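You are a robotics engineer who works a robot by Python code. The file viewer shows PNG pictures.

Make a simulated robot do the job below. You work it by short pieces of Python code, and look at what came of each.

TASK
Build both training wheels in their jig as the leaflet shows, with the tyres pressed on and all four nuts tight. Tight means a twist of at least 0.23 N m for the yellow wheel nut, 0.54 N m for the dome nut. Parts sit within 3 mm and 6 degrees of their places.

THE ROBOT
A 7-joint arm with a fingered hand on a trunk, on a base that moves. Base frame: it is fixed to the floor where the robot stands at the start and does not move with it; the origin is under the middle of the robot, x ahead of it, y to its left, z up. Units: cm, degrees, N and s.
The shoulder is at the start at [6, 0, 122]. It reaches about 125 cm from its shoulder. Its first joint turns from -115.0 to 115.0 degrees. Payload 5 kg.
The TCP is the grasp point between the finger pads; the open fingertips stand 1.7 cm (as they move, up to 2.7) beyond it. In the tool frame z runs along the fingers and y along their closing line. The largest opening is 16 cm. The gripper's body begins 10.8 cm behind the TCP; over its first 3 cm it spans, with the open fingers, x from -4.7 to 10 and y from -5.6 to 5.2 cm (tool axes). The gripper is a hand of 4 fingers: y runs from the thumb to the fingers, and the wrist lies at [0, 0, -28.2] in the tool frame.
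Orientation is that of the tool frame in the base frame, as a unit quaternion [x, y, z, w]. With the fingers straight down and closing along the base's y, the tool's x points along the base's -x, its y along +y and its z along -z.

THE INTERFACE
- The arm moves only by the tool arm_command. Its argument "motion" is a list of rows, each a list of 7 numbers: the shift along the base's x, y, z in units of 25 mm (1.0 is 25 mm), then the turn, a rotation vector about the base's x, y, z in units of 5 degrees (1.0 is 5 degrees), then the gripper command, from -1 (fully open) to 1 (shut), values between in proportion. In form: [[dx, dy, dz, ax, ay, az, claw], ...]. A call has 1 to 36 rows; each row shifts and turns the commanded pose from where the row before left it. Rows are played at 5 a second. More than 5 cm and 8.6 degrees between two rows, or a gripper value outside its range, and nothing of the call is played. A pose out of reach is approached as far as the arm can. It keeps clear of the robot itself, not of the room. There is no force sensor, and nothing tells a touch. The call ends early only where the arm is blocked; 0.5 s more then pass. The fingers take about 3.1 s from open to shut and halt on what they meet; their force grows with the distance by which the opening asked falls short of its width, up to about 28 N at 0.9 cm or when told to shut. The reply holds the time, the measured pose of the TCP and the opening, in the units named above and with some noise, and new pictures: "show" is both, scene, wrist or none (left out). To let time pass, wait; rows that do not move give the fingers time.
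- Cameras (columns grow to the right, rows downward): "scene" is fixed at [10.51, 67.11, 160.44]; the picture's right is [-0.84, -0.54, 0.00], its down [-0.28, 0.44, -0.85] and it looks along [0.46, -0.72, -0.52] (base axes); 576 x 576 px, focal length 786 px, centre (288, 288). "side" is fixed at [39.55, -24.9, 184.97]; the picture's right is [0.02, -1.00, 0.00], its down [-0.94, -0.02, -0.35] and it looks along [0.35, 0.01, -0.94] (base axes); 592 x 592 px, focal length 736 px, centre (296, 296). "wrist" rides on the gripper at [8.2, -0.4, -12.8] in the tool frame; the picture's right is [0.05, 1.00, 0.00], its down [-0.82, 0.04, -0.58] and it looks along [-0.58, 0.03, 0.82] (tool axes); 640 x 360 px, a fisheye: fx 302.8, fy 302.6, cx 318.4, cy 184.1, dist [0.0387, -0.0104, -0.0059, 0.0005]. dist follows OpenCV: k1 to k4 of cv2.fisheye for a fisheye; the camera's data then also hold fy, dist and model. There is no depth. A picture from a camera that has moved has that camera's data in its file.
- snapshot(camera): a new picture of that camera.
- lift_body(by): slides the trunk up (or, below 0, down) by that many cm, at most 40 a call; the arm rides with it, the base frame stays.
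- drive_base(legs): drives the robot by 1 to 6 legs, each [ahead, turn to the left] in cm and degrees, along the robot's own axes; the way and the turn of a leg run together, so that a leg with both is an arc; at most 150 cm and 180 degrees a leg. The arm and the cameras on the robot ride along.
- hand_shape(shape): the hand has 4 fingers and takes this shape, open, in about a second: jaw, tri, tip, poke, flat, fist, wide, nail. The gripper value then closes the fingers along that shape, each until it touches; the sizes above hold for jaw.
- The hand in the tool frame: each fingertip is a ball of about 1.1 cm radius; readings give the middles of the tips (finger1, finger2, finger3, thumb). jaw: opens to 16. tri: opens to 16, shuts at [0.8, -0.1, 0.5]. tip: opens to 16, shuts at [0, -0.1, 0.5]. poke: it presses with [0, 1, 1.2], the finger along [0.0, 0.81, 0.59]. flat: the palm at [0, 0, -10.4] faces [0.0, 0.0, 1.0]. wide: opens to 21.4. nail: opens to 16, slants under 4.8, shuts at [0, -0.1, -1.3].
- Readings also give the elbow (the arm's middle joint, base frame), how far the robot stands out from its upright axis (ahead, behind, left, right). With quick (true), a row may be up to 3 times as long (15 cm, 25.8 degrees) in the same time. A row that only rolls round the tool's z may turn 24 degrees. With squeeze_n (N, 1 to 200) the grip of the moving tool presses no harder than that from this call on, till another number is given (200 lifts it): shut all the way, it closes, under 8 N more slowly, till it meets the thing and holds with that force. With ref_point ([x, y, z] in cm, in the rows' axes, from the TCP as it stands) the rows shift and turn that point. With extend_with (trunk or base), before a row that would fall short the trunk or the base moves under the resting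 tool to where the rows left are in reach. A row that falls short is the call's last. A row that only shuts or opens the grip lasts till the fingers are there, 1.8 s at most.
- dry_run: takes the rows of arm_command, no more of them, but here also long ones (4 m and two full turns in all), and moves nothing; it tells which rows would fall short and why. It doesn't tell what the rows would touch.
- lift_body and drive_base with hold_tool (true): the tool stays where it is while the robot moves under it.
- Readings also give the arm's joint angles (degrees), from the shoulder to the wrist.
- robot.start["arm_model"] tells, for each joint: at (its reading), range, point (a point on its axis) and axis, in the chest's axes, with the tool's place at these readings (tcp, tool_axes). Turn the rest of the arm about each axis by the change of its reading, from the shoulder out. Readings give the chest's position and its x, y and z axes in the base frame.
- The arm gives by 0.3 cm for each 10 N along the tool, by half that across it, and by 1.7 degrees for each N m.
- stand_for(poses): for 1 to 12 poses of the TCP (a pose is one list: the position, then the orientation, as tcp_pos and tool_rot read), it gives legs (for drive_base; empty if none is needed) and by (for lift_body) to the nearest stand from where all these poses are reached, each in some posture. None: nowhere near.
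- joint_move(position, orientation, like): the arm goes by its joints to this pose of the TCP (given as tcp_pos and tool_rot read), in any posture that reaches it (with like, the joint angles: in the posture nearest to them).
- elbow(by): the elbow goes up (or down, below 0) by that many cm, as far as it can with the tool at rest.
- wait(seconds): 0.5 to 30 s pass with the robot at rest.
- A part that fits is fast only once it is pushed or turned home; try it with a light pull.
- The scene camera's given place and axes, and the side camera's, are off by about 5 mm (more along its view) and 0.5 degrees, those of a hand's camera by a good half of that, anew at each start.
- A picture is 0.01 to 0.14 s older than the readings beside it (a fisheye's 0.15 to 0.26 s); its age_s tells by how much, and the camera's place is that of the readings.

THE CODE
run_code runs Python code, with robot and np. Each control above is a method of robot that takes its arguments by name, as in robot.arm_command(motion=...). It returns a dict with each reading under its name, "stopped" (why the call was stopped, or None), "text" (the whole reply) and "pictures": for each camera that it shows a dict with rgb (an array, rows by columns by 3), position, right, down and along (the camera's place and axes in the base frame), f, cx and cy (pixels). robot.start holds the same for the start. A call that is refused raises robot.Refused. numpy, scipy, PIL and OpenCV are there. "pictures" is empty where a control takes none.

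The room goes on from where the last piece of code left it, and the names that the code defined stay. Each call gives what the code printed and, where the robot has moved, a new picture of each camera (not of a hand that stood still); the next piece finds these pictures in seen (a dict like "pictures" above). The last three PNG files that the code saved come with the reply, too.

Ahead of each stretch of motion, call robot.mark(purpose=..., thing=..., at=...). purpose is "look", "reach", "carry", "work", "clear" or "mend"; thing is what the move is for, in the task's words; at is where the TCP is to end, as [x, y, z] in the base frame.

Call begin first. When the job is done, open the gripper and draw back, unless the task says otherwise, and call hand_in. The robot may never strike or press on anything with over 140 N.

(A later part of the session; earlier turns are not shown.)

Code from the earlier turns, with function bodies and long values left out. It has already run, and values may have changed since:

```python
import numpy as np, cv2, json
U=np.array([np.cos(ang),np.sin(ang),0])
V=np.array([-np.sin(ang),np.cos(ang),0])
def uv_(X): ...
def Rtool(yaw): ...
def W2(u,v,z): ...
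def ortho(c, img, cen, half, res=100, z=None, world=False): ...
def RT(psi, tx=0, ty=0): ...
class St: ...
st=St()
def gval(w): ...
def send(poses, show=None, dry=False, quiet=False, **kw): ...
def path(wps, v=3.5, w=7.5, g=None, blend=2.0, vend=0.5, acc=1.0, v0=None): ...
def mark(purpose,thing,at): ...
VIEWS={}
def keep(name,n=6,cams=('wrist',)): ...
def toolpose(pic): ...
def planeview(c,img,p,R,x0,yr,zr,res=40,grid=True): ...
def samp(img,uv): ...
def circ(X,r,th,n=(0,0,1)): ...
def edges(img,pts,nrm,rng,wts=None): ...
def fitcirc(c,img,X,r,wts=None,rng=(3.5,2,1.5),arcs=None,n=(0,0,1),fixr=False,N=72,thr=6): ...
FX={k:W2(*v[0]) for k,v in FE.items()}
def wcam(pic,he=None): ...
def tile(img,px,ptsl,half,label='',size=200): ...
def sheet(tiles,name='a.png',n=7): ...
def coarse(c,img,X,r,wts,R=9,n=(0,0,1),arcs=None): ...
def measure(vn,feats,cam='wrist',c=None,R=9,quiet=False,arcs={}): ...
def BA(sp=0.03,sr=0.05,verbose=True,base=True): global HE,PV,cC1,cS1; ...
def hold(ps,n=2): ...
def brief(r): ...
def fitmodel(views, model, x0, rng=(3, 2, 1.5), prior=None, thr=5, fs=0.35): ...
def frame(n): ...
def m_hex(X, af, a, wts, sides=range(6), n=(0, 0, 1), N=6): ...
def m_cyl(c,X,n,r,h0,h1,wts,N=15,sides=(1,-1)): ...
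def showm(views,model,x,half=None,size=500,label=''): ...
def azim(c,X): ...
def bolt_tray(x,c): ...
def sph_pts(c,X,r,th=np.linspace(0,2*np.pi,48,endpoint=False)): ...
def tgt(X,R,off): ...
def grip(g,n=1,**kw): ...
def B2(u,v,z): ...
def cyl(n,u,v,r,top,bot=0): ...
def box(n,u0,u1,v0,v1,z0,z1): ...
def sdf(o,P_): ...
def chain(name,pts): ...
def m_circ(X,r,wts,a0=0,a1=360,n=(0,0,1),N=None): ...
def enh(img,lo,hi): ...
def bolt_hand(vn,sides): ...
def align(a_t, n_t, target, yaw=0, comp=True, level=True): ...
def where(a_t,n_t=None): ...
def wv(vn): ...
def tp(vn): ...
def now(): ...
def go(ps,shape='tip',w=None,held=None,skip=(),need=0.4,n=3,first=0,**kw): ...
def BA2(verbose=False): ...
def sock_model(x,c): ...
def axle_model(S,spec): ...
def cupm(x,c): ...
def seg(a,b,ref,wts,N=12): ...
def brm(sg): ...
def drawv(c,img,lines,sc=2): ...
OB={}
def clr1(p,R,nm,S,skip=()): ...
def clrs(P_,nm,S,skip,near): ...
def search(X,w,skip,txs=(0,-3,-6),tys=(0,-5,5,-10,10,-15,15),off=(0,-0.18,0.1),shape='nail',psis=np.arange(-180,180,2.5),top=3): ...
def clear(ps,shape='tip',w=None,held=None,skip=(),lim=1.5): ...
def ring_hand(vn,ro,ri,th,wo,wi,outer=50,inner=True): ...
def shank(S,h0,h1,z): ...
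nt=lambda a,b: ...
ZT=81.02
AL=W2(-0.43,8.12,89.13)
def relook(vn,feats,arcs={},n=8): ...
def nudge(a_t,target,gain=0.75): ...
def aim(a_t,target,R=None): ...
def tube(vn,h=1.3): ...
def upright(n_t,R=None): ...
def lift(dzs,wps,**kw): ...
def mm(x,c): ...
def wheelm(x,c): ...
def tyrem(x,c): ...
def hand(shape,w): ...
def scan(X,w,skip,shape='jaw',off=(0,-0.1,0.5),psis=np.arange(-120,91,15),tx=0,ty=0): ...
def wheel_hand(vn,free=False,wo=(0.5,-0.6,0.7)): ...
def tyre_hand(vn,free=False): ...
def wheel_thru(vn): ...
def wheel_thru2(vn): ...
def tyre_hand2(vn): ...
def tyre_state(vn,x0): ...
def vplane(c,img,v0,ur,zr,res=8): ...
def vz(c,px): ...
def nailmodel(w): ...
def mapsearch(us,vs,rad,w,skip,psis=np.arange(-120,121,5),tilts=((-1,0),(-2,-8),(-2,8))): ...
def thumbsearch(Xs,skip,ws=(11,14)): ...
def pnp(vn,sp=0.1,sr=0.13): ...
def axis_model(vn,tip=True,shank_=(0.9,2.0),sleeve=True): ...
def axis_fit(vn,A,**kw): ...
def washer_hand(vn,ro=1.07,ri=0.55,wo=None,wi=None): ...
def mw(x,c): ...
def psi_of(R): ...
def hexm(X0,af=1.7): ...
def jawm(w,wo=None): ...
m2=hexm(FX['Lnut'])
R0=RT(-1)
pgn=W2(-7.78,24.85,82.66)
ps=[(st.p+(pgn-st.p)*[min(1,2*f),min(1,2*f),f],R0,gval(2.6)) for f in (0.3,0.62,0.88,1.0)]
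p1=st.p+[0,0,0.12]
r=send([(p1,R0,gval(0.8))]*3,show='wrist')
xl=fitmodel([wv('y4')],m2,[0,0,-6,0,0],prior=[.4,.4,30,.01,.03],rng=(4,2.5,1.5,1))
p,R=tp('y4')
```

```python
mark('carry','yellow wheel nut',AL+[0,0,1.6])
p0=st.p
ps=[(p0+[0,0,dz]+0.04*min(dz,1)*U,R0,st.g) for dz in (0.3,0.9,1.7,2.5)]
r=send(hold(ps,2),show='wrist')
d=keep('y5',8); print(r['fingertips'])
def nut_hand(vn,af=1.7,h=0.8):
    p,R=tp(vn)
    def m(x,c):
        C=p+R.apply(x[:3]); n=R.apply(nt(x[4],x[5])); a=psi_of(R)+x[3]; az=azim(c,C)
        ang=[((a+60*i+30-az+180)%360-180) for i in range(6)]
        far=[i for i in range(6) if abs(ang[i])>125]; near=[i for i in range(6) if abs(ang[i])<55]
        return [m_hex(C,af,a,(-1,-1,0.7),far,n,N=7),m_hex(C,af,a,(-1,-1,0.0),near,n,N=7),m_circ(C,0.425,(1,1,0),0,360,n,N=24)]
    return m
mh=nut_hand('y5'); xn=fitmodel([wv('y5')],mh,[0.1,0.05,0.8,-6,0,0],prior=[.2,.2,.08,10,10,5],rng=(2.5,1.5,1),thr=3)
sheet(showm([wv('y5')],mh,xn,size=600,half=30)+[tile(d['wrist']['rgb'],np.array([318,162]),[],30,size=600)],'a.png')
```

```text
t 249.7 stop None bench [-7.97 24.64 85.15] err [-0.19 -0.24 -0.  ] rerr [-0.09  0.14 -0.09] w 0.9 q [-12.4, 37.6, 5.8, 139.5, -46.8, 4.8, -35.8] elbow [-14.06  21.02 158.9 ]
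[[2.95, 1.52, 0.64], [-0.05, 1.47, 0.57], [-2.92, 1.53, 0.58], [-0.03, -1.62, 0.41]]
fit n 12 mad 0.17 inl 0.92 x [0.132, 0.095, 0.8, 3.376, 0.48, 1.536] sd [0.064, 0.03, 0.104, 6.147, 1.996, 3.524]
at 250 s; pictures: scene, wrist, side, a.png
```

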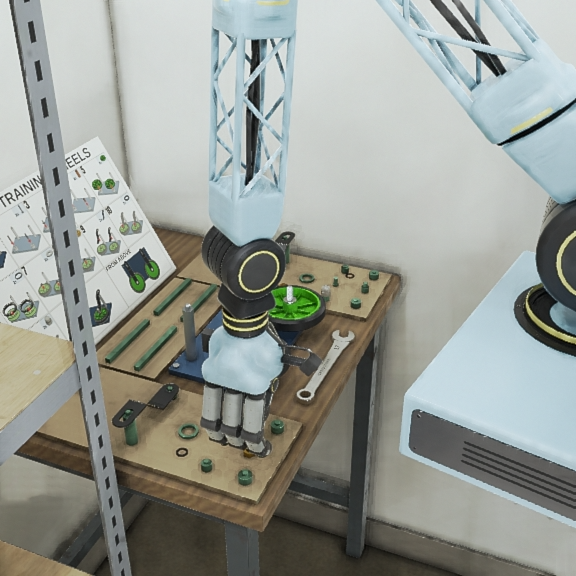

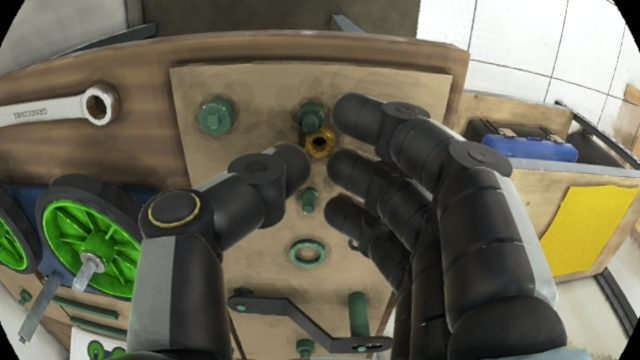

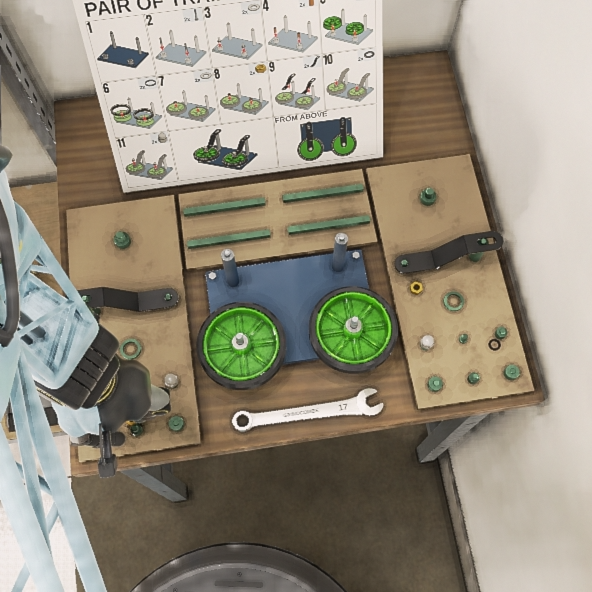

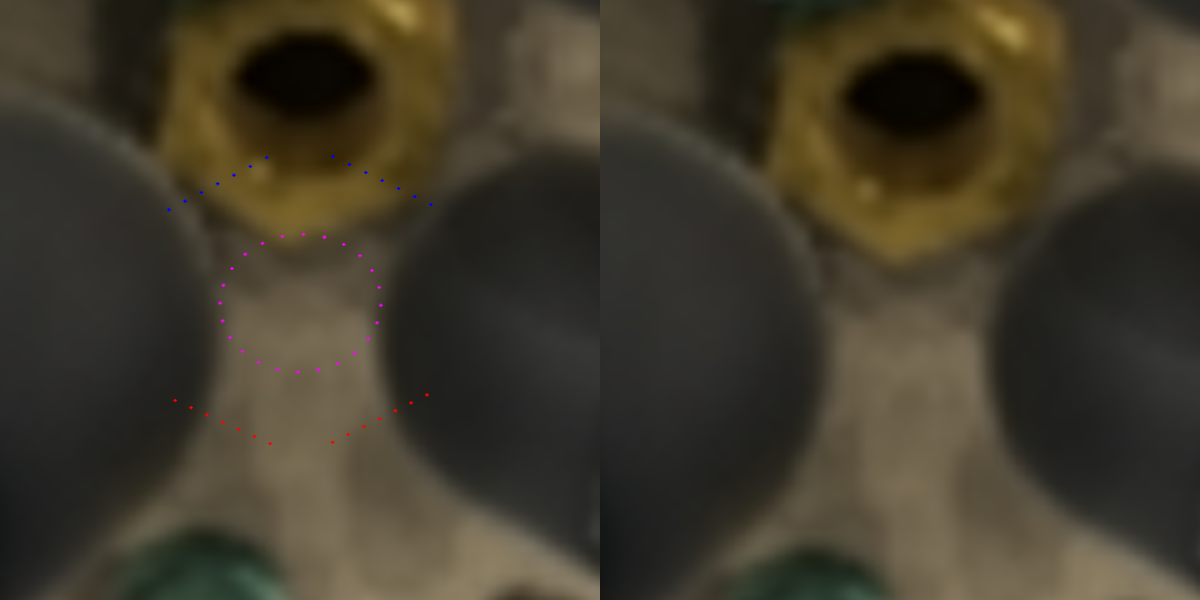

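```python
pg3=W2(-7.72,24.88,82.68)
mark('mend','yellow wheel nut',pg3)
g=gval(2.4)
ps=[(st.p+[0,0,-0.2],R0,g),(pg3+[0,0,1.7],R0,g),(pg3+[0,0,0.9],R0,g),(pg3+[0,0,0.3],R0,g),(pg3,R0,g)]
r=send(hold(ps,2),show='wrist',squeeze_n=8)
d=keep('y6',8); print(r['fingertips'],r['tcp_pos'])
xl=fitmodel([wv('y6')],m2,[0,0,-6,0,0],prior=[.4,.4,30,.01,.03],rng=(4,2.5,1.5,1))
p,R=tp('y6'); print('nut top in tool',R.inv().apply(FX['Lnut']+xl[0]*U+xl[1]*V-p))
sheet(showm([wv('y6')],m2,xl,size=800,half=70),'a.png')
```

```text
t 251.2 stop None bench [-7.66 24.79 82.67] err [ 0.07 -0.07 -0.01] rerr [-0.1   0.12 -0.06] w 2.54 q [-16.9, 40.9, 1.2, 138.6, -47.1, 1.1, -34.7] elbow [-12.16  23.79 157.01]
[[2.98, 2.24, 0.61], [-0.03, 2.22, 0.61], [-3.03, 2.38, 0.68], [0.03, -2.47, 0.32]] [59.75, -1.12, 82.84]
fit n 27 mad 0.14 inl 0.93 x [-0.047, 0.124, -6.062, -0.0, -0.039] sd [0.012, 0.009, 1.9, 0.013, 0.013]
nut top in tool [0.18 0.03 0.8 ]
at 251 s; pictures: scene, wrist, side, a.png
```

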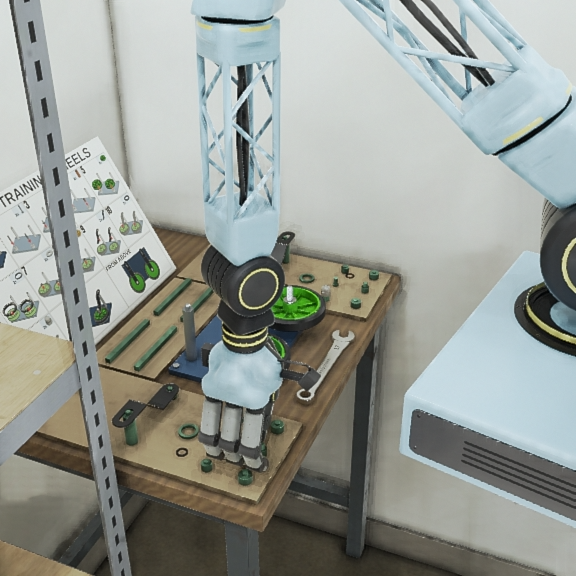

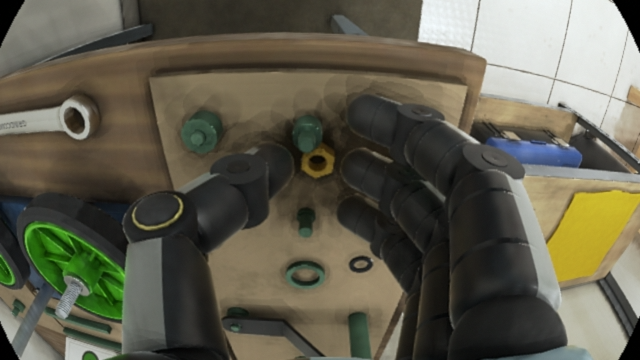

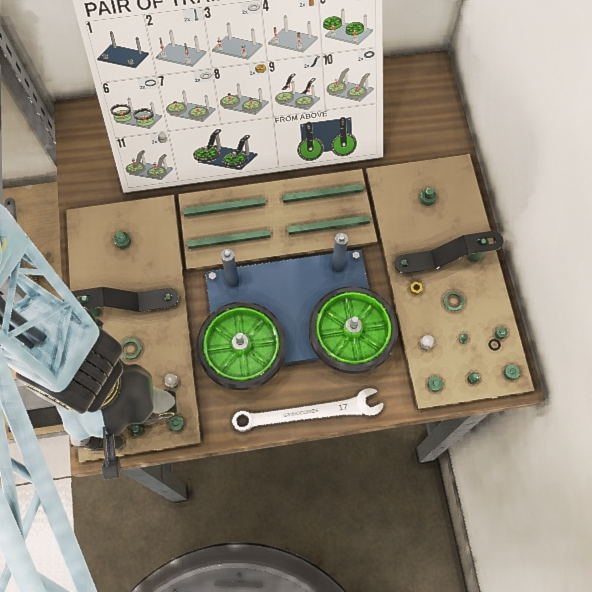

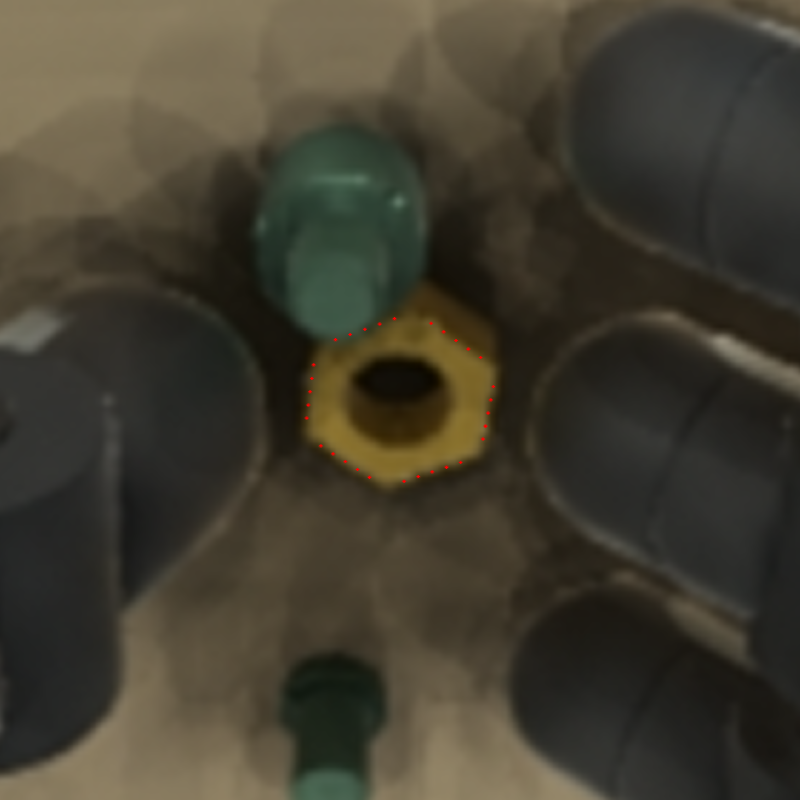

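```python
p1=st.p-0.06*U
r=send([(p1,R0,1.0)]*4,show='wrist',squeeze_n=8); print(r['fingertips'])
r=send([(p1,R0,1.0)]*2,show='wrist'); print(r['fingertips'])
d=keep('y7',8)
xl=fitmodel([wv('y7')],m2,[0,0,-6,0,0],prior=[.4,.4,30,.01,.03],rng=(4,2.5,1.5,1))
p,R=tp('y7'); print('nut top in tool',R.inv().apply(FX['Lnut']+xl[0]*U+xl[1]*V-p))
sheet(showm([wv('y7')],m2,xl,size=800,half=70),'a.png')
```

```text
t 252.5 stop None bench [-7.78 24.75 82.85] err [ 0.02 -0.13  0.17] rerr [-0.12 -0.   -0.06] w 0.9 q [-17.1, 40.8, 0.9, 138.7, -47.0, 1.0, -34.7] elbow [-12.15  23.62 157.09]
[[2.93, 0.99, 0.71], [0.11, 1.59, 0.66], [-3.0, 1.11, 0.69], [-0.08, -2.09, 0.4]]
t 253.1 stop None bench [-7.85 24.65 82.77] err [-0.03 -0.24  0.09] rerr [-0.24  0.03 -0.07] w 0.9 q [-17.0, 40.9, 0.9, 138.7, -47.1, 0.9, -34.7] elbow [-12.2   23.6  156.87]
[[2.95, 0.78, 0.59], [-0.02, 1.44, 0.62], [-3.09, 0.85, 0.55], [0.01, -1.92, 0.31]]
fit n 15 mad 0.11 inl 0.93 x [0.008, -0.229, -0.032, -0.0, -0.196] sd [0.019, 0.016, 2.612, 0.013, 0.028]
nut top in tool [-0.06 -0.18  0.89]
at 253 s; pictures: scene, wrist, side, a.png
```

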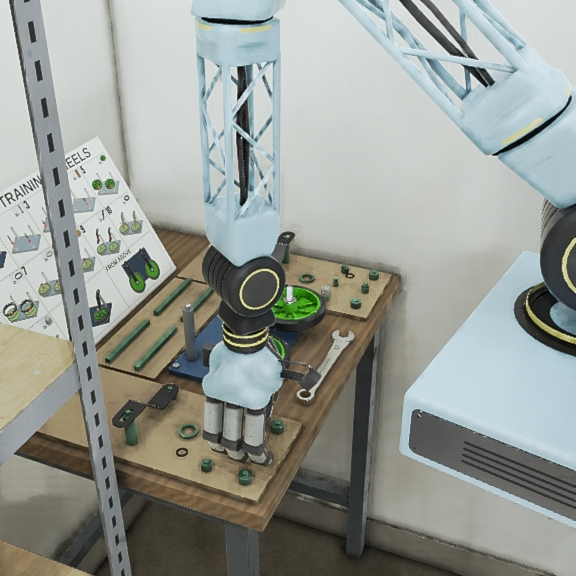

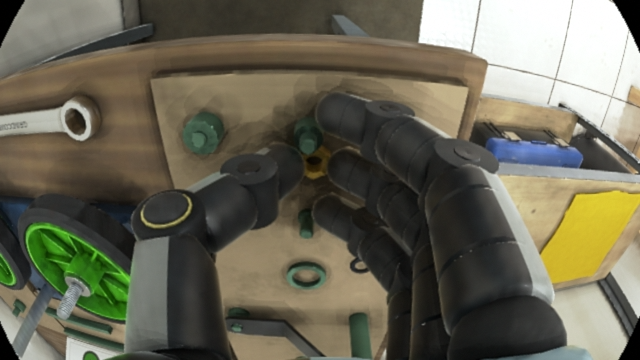

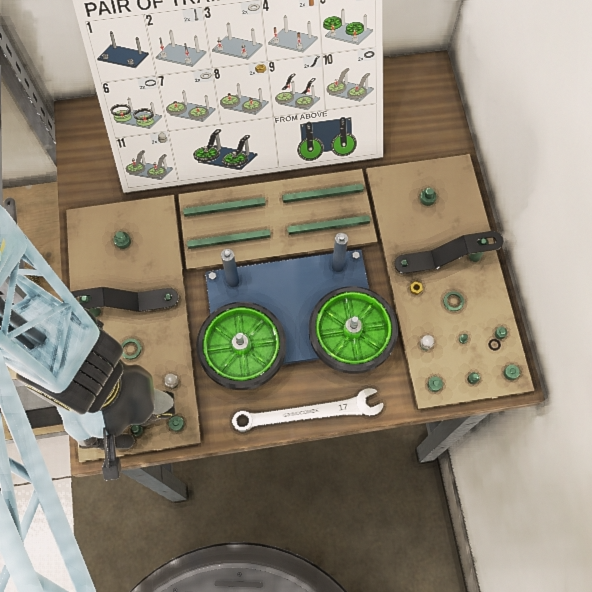

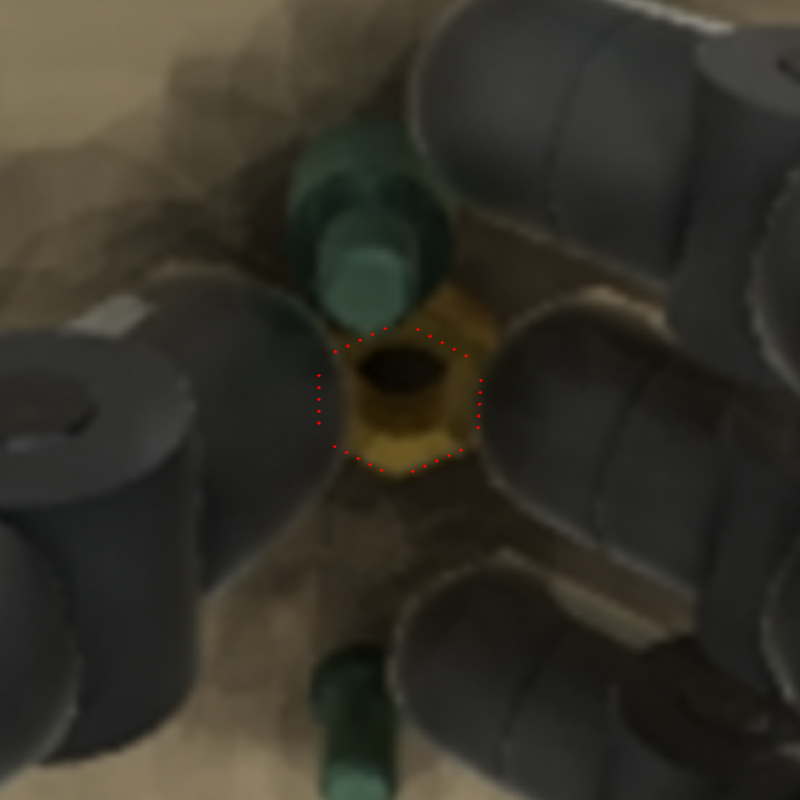

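```python
mark('carry','yellow wheel nut',AL+[0,0,1.6])
p0=st.p
ps=[(p0+[0,0,dz]+0.15*dz*U,R0,st.g) for dz in (0.15,0.4,0.8)]
r=send(hold(ps,2),show='wrist'); print(r['fingertips'])
d=keep('y8',8)
sheet([tile(VIEWS[v]['wrist']['rgb'],np.array([316,160]),[],45,v,size=700) for v in ('y7','y8')],'a.png')
```

```text
t 254.6 stop None bench [-7.63 24.74 83.52] err [ 0.05 -0.13  0.04] rerr [-0.03  0.12 -0.03] w 0.01 q [-15.3, 40.0, 2.7, 138.6, -47.1, 2.3, -35.0] elbow [-12.77  22.92 157.5 ]
[[3.0, 0.7, 0.61], [-0.11, 0.92, 0.62], [-2.98, 0.56, 0.59], [0.02, -1.29, 0.33]]
at 255 s; pictures: scene, wrist, side, a.png
```

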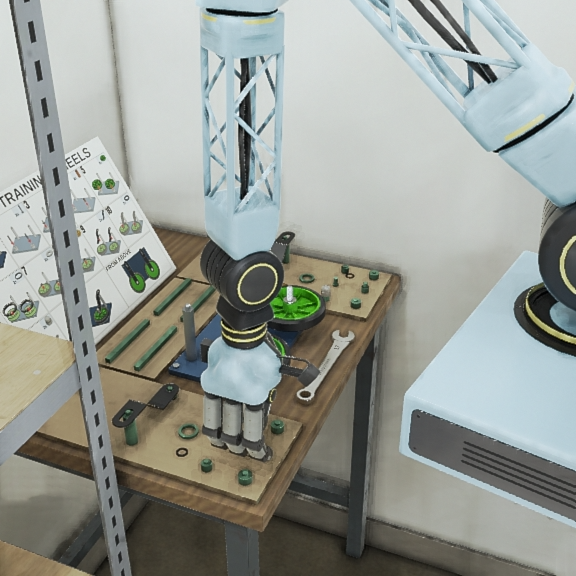

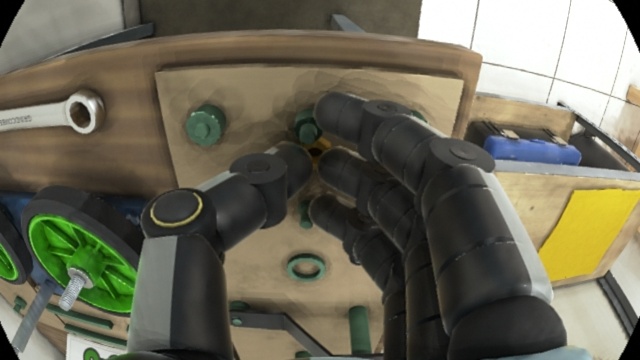

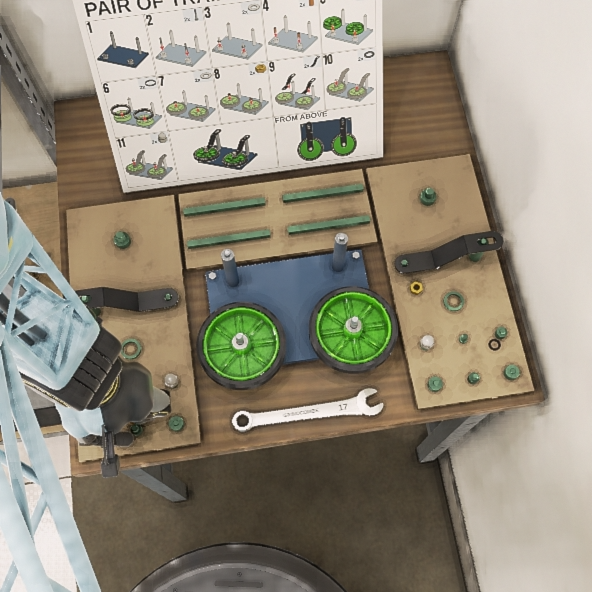

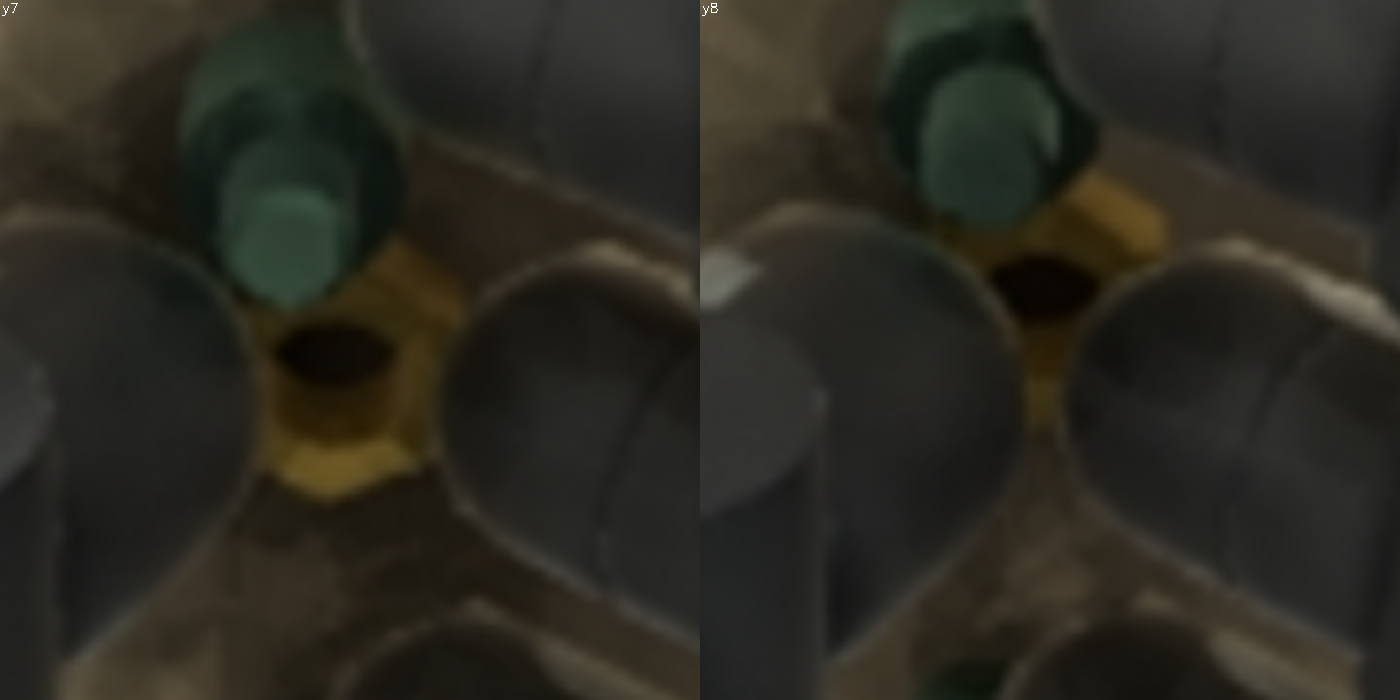

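```python
def pegm(u,v):
    def m(x,c):
        B=W2(u+x[0],v+x[1],ZT); n=np.array([0,0,1.]); az=azim(c,B)
        return [m_cyl(c,B,n,x[2],0.1,max(x[3]-0.1,0.2),None,5),m_circ(B+n*x[3],x[2],None,az-70,az+70,N=10),m_circ(B+n*x[5],x[4],None,0,360,N=14)]
    return m
ts=[]
for (u,v,x0,vns) in ((-9.5,18.62,[0,0,1.1,1.0,0.42,1.5],('y1','y6','w6')),(-9.5,24.23,[0,0,0.75,1.0,0.4,1.8],('y1','y6','w6')),(-9.5,29.77,[0,0,1.1,1.0,0.42,1.5],('w4','w6')),(-3.46,24.23,[0,0,0.55,0.3,0.36,1.4],('y1','y6','w6')),(-3.5,29.77,[0,0,0.85,1.0,0.4,1.5],('x1','w6'))):
    vs=[wv(v_) for v_ in vns]; mm=pegm(u,v)
    ts+=showm(vs,mm,x0,size=240,half=26)
sheet(ts,'a.png',6)
```

```text
at 255 s; pictures: a.png
```

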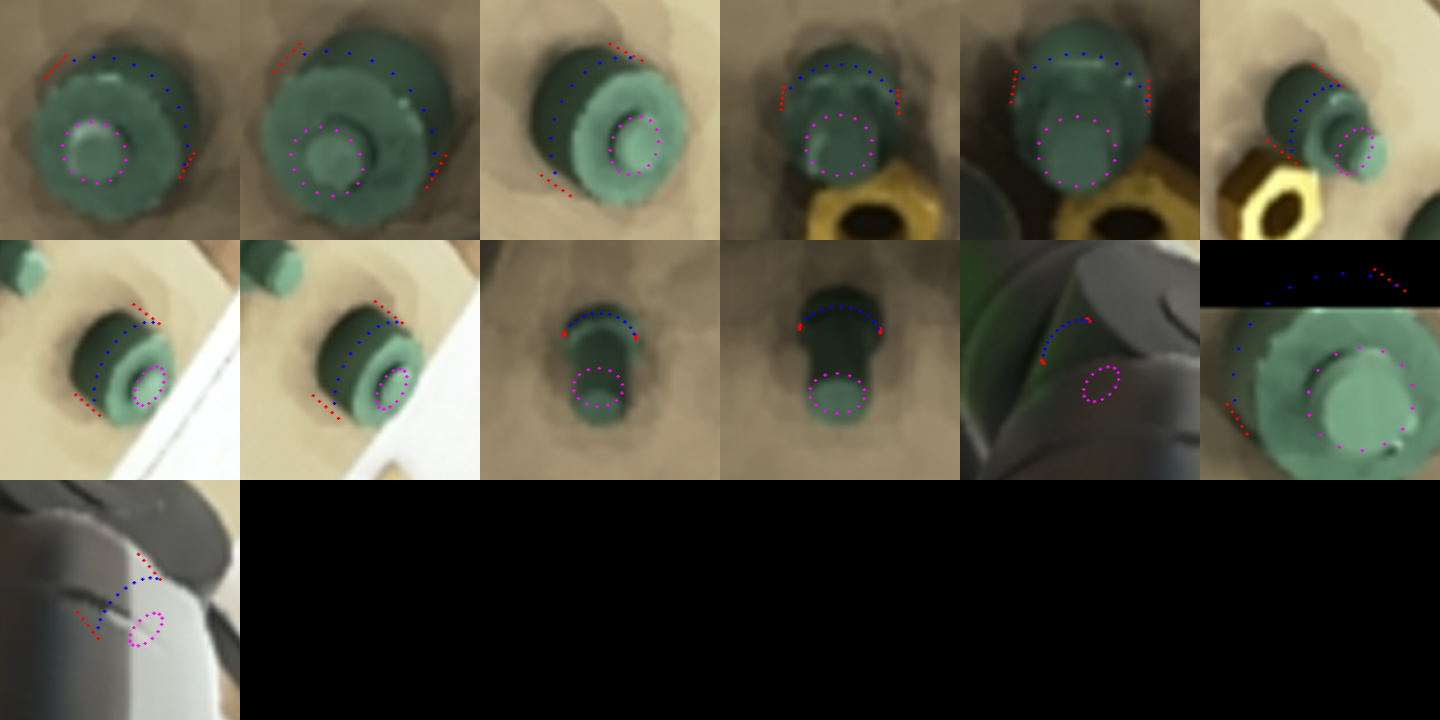

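```python
for s,sg in (('L',1),('R',-1)):
    for n,rp,hp,rpin,top in (('pegA',1.05,82.3,0.4,82.7),('pegB',0.75,82.3,0.42,83.15),('pegC',1.05,82.3,0.4,82.7),('pegD',0.87,82.3,0.4,82.7),('speg',0.56,81.55,0.38,82.75)):
        c0=OB[n+s][1].copy()
        OB[n+s]=('c',np.r_[c0[:2],hp],rp,0.0); OB[n+'pin'+s]=('c',np.r_[c0[:2],top],rpin,0.0)
xl=fitmodel([wv('y6')],m2,[0,0,-6,0,0],prior=[.4,.4,30,.01,.03],rng=(4,2.5,1.5,1))
for du in (0,0.7,1.4):
    X=W2(-7.82+du,24.6,ZT); print(du)
    search(X,2.0,('Lnut',),txs=(0,-3),tys=(0,-6,6),off=(0,-0.12,-0.2),shape='nail',top=5)
```

```text
fit n 27 mad 0.14 inl 0.93 x [-0.047, 0.124, -6.062, -0.0, -0.039] sd [0.012, 0.009, 1.9, 0.013, 0.013]
0
  tx 0 [(0.02, 0.0, 6, ('pegCL', 'f2')), (0.01, 47.5, 6, ('pegBL', 'f2')), (-0.09, 172.5, 0, ('pegAL', 'f2')), (-0.12, 0.0, 0, ('pegCL', 'f2')), (-0.13, 157.5, 0, ('pegAL', 'f2'))]
  tx -3 [(0.08, 170.0, 0, ('pegAL', 'f2')), (0.03, 162.5, 0, ('pegBL', 'f2')), (0.09, 170.0, -6, ('asmL', 'idle')), (0.04, 2.5, 6, ('pegAL', 'thumb')), (0.03, 170.0, 6, ('pegAL', 'f2'))]
0.7
  tx 0 [(0.59, 0.0, 6, ('pegAL', 'thumb')), (0.43, 0.0, 0, ('pegAL', 'thumb')), (0.26, 0.0, -6, ('pegAL', 'thumb')), (0.12, 167.5, 0, ('pegAL', 'f2')), (0.15, 47.5, 6, ('pegCL', 'f2'))]
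  tx -3 [(0.6, 2.5, 6, ('pegCL', 'f2')), (0.43, 2.5, 0, ('pegCL', 'f2')), (0.26, 165.0, 0, ('pegAL', 'f2')), (0.26, 2.5, -6, ('pegCL', 'f2')), (0.24, 167.5, 6, ('asmL', 'idle'))]
1.4
  tx 0 [(0.82, -2.5, 0, ('domeL', 'thumb')), (0.86, 0.0, -6, ('pegAL', 'thumb')), (0.57, -5.0, 6, ('pegDL', 'f2')), (0.09, -42.5, 6, ('pegBL', 'thumb')), (0.0, 47.5, 0, ('spegL', 'thumb'))]
  tx -3 [(0.76, -2.5, 0, ('pegAL', 'thumb')), (0.77, 0.0, -6, ('pegAL', 'thumb')), (0.69, -5.0, 6, ('pegDL', 'f2')), (0.04, 132.5, -6, ('pegDL', 'thumb')), (-0.03, -42.5, 0, ('pegBL', 'thumb'))]
at 255 s; pictures: none, as the robot has not moved
```

```python
pa=W2(-7.80,24.78,82.66); pb=pa+1.4*U+[0,0,0.0]
mark('mend','yellow wheel nut',pb)
g=gval(2.5)
ps=[(st.p,R0,g),(st.p+(pa-st.p)*0.6,R0,g),(pa,R0,g),(pa,R0,g)]
r=send(ps,quiet=True); print(r['width'],r['fingertips'])
g=gval(1.1)
r=send([(pa,R0,g)]*2,show='wrist'); print(r['fingertips'])
keep('y9',6)
sheet([tile(VIEWS[v]['wrist']['rgb'],np.array([316,160]),[],45,v,size=700) for v in ('y7','y9')],'a.png')
```

```text
2.58 [[2.99, 2.35, 0.54], [-0.04, 2.35, 0.57], [-2.98, 2.28, 0.58], [0.01, -2.52, 0.41]]
t 257.1 stop None bench [-7.72 24.66 82.77] err [ 0.1  -0.11  0.11] rerr [-0.12  0.13 -0.13] w 1.5 q [-17.0, 40.9, 0.9, 138.7, -47.1, 0.9, -34.8] elbow [-11.87  23.75 157.  ]
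[[3.0, 1.65, 0.66], [0.03, 1.61, 0.57], [-2.98, 1.62, 0.59], [0.01, -1.99, 0.4]]
at 257 s; pictures: scene, wrist, side, a.png
```

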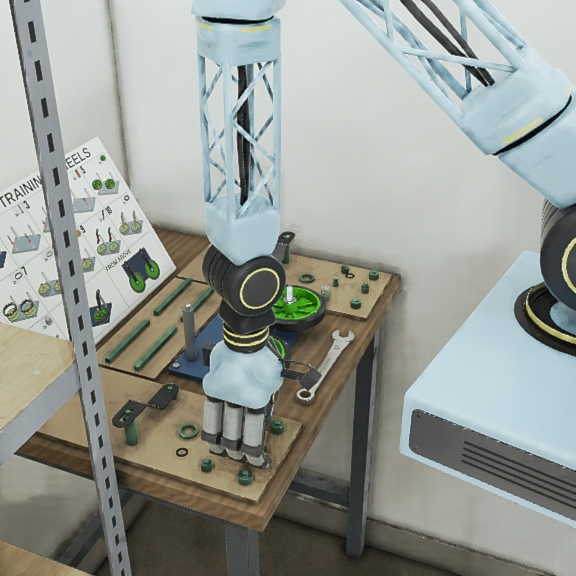

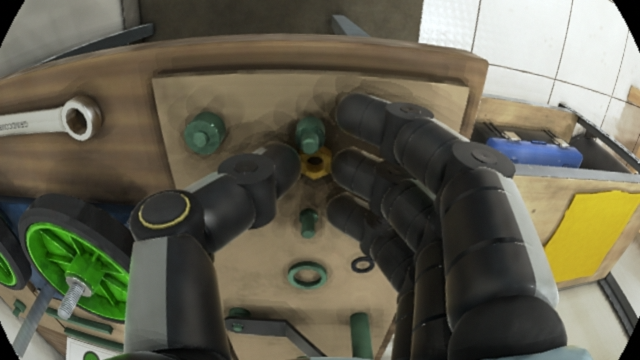

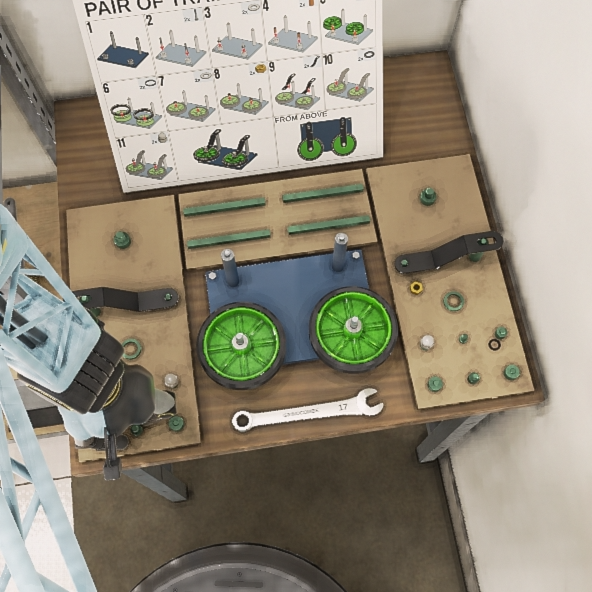

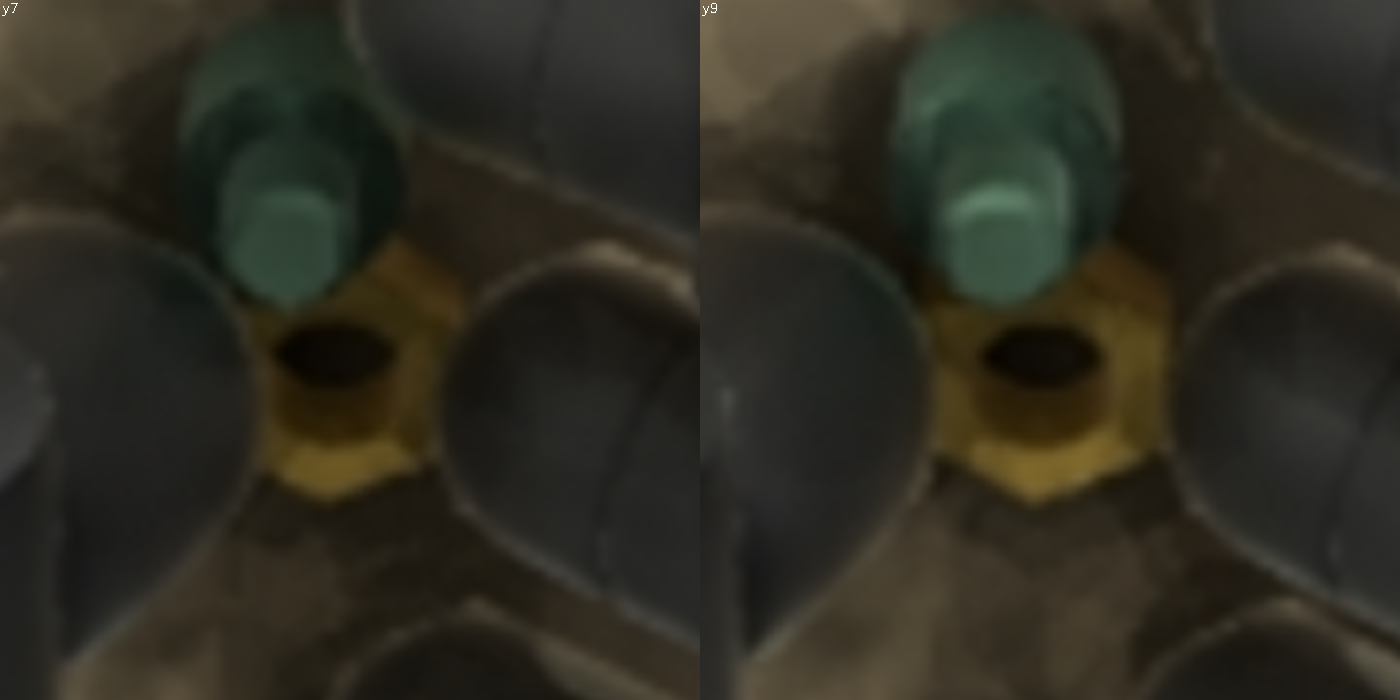

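```python
ps=[(pa+(pb-pa)*f,R0,g) for f in (0,0.15,0.45,0.8,1.0)]
r=send(hold(ps,2),show='wrist'); print(r['fingertips'])
keep('y10',6)
sheet([tile(VIEWS[v]['wrist']['rgb'],np.array([316,160]),[],55,v,size=700) for v in ('y9','y10')],'a.png')
```

```text
t 258.8 stop None bench [-6.43 24.64 82.77] err [-0.   -0.14  0.11] rerr [-0.13  0.16 -0.18] w 1.21 q [-14.3, 41.2, 3.5, 137.0, -47.2, 3.1, -35.3] elbow [-11.87  22.29 156.79]
[[2.98, 1.45, 0.59], [0.03, 1.61, 0.57], [-3.04, 1.36, 0.54], [0.02, -1.75, 0.25]]
at 259 s; pictures: scene, wrist, side, a.png
```

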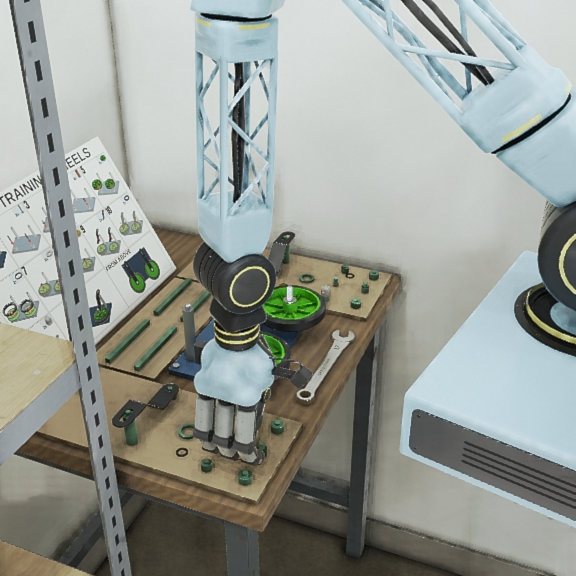

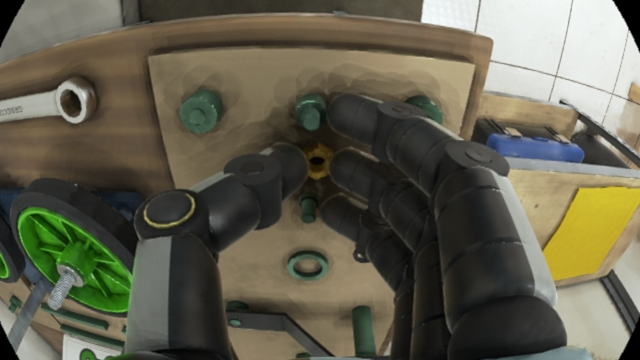

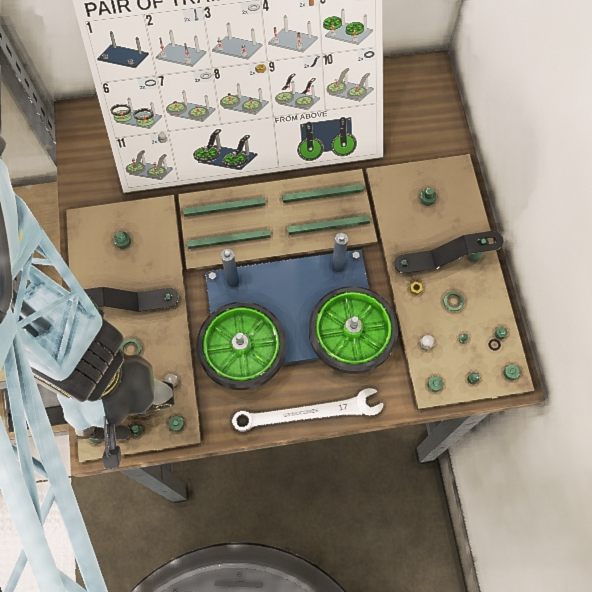

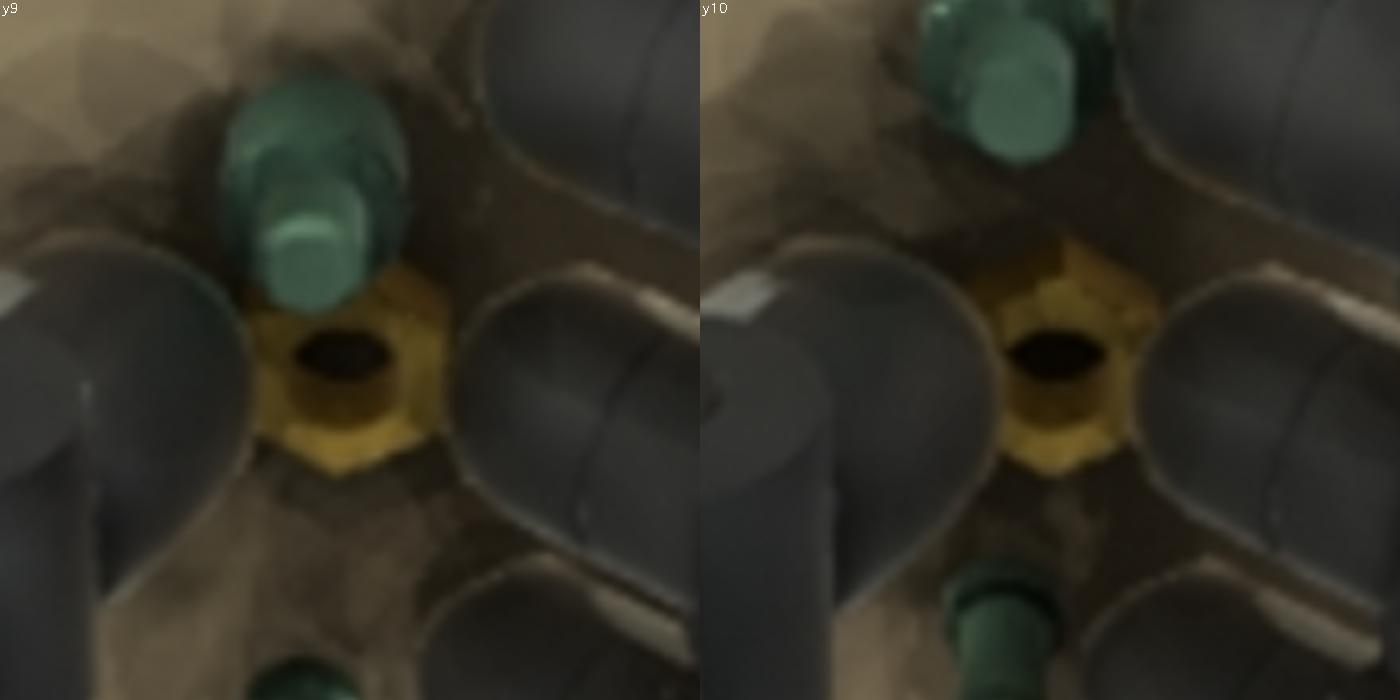

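```python
g=gval(2.5); p0=st.p
r=send([(p0,R0,g),(p0+[0,0,0.5],R0,g),(p0+[0,0,1.6],R0,g),(p0+[0,0,2.6],R0,g)],quiet=True)
r=robot.hand_shape(shape='nail'); st.last=r; st.g=-1
FX['Lnut']=W2(-6.45,24.65,81.85); OB['Lnut']=('c',uv_(FX['Lnut']),0.98,0.0)
R0=RT(-1.5)
pgn=aim([0,-0.12,-0.38],FX['Lnut']*[1,1,0]+[0,0,ZT],R0)
mark('reach','yellow wheel nut',pgn)
g=gval(2.0); p0=st.p
ps=[(p0+(pgn-p0)*[1,1,0]*min(1,(i+1)/6)+[0,0,-0.05*i],R0,g) for i in range(12)]
ps+=[(ps[-1][0]+[0,0,-dz],R0,g) for dz in (0.3,0.8,1.5,2.1,2.4)]
r=send(hold(ps,2),show='wrist'); print(r['fingertips'])
d=keep('y11',8); m2=hexm(FX['Lnut'])
xl=fitmodel([wv('y11')],m2,[0,0,0,0,0],prior=[.4,.4,30,.01,.03],rng=(5,2.5,1.5,1))
p,R=tp('y11'); print('nut top in tool',R.inv().apply(FX['Lnut']+xl[0]*U+xl[1]*V-p))
sheet(showm([wv('y11')],m2,xl,size=800,half=70),'a.png')
```

```text
t 265.8 stop None bench [-6.42 24.59 82.33] err [ 0.07 -0.14  0.02] rerr [-0.1   0.14 -0.1 ] w 2.08 q [-15.0, 41.8, 2.6, 136.8, -47.1, 2.4, -35.0] elbow [-11.52  22.58 156.42]
[[2.99, 12.52, -1.55], [0.04, 2.08, -1.14], [-2.97, 12.41, -1.5], [-0.09, -2.28, -1.38]]
fit n 30 mad 0.13 inl 0.90 x [-0.026, -0.012, -2.584, 0.0, 0.02] sd [0.012, 0.008, 1.686, 0.013, 0.012]
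nut top in tool [0.06 0.05 0.48]
at 266 s; pictures: scene, wrist, side, a.png
```

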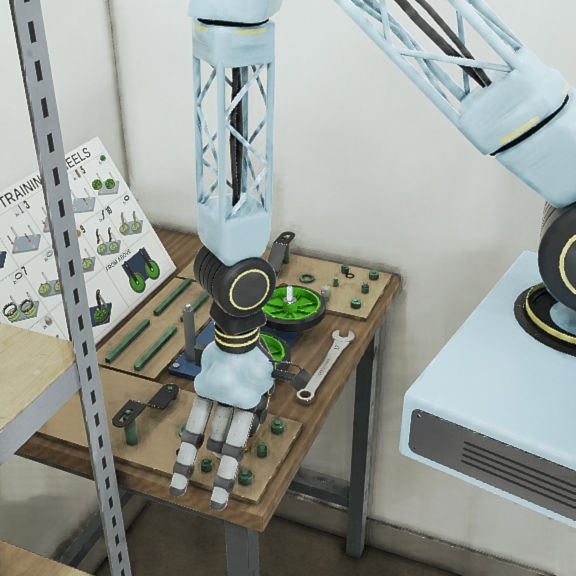

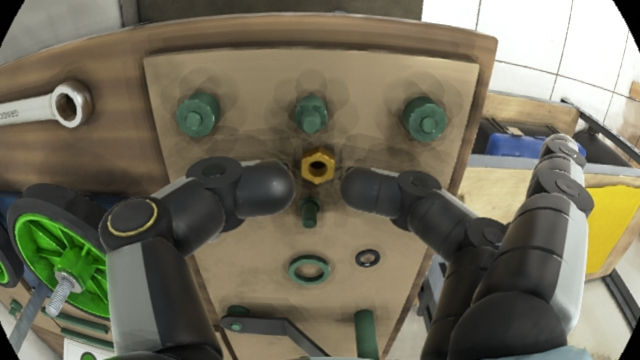

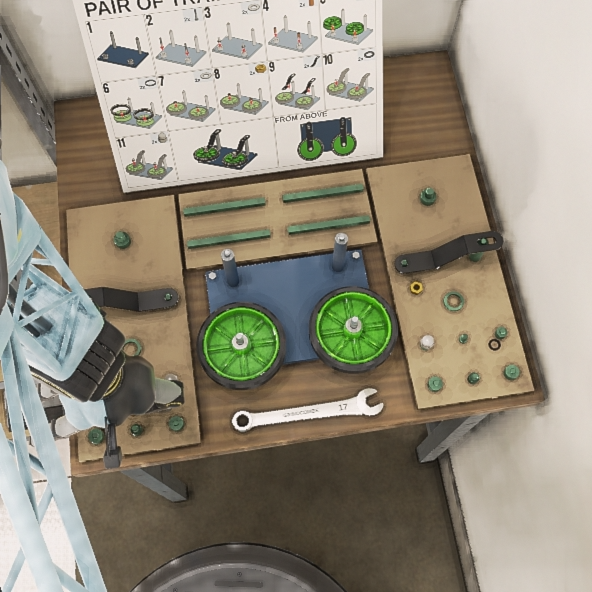

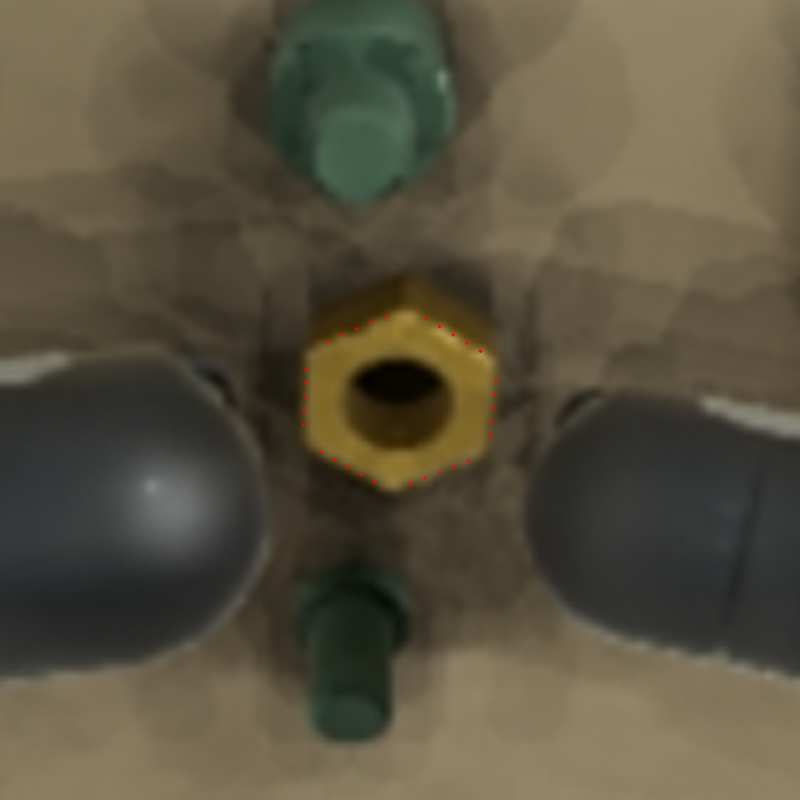

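```python
pg4=st.p*[1,1,0]+[0,0,80.67]+0.08*V-0.03*U
g=gval(2.4)
ps=[(st.p+(pg4-st.p)*[1,1,f],R0,g) for f in (0.15,0.5,0.85,1.0)]
r=go(ps,'nail',skip=('Lnut',),need=0.2,n=1); print(r['fingertips'])
r=grip(1.0,3,squeeze_n=5); print(r['fingertips'])
r=grip(1.0,3); print(r['fingertips'])
d=keep('y12',8)
sheet([tile(VIEWS[v]['wrist']['rgb'],np.array([316,180]),[],55,v,size=700) for v in ('y11','y12')],'a.png')
```

```text
4 rows [((0.39, 'f2', 3), 'trayL'), ((0.77, 'thumb', 3), 'domeL'), ((0.78, 'thumb', 3), 'pegAL'), ((0.98, 'f2', 3), 'pegDL'), ((1.02, 'f2', 3), 'table')]
t 267.1 stop None bench [-6.41 24.77 80.84] err [ 0.08 -0.03  0.17] rerr [ 0.01  0.17 -0.11] w 2.43 q [-17.6, 44.0, 0.0, 136.3, -46.9, -0.1, -34.5] elbow [-10.2   24.21 155.33]
[[2.99, 12.52, -1.55], [0.02, 2.25, -1.2], [-2.97, 12.41, -1.5], [0.01, -2.54, -1.51]]
t 268.2 stop None bench [-6.4  24.8  80.83] err [ 0.1  -0.    0.16] rerr [-0.01  0.15 -0.1 ] w 1.41 q [-17.7, 44.0, 0.0, 136.2, -46.9, -0.1, -34.5] elbow [-10.2   24.21 155.33]
[[2.97, 12.13, -1.13], [0.05, 1.56, -1.3], [-3.05, 12.05, -1.1], [0.02, -1.99, -1.48]]
t 269.0 stop None bench [-6.4  24.81 80.84] err [0.1  0.01 0.17] rerr [ 0.03  0.16 -0.08] w 1.27 q [-17.6, 44.0, 0.0, 136.2, -46.9, -0.1, -34.5] elbow [-10.2   24.21 155.33]
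[[3.06, 10.39, -0.04], [0.02, 1.6, -1.24], [-2.98, 10.18, 0.07], [0.02, -1.99, -1.48]]
at 269 s; pictures: scene, wrist, side, a.png
```

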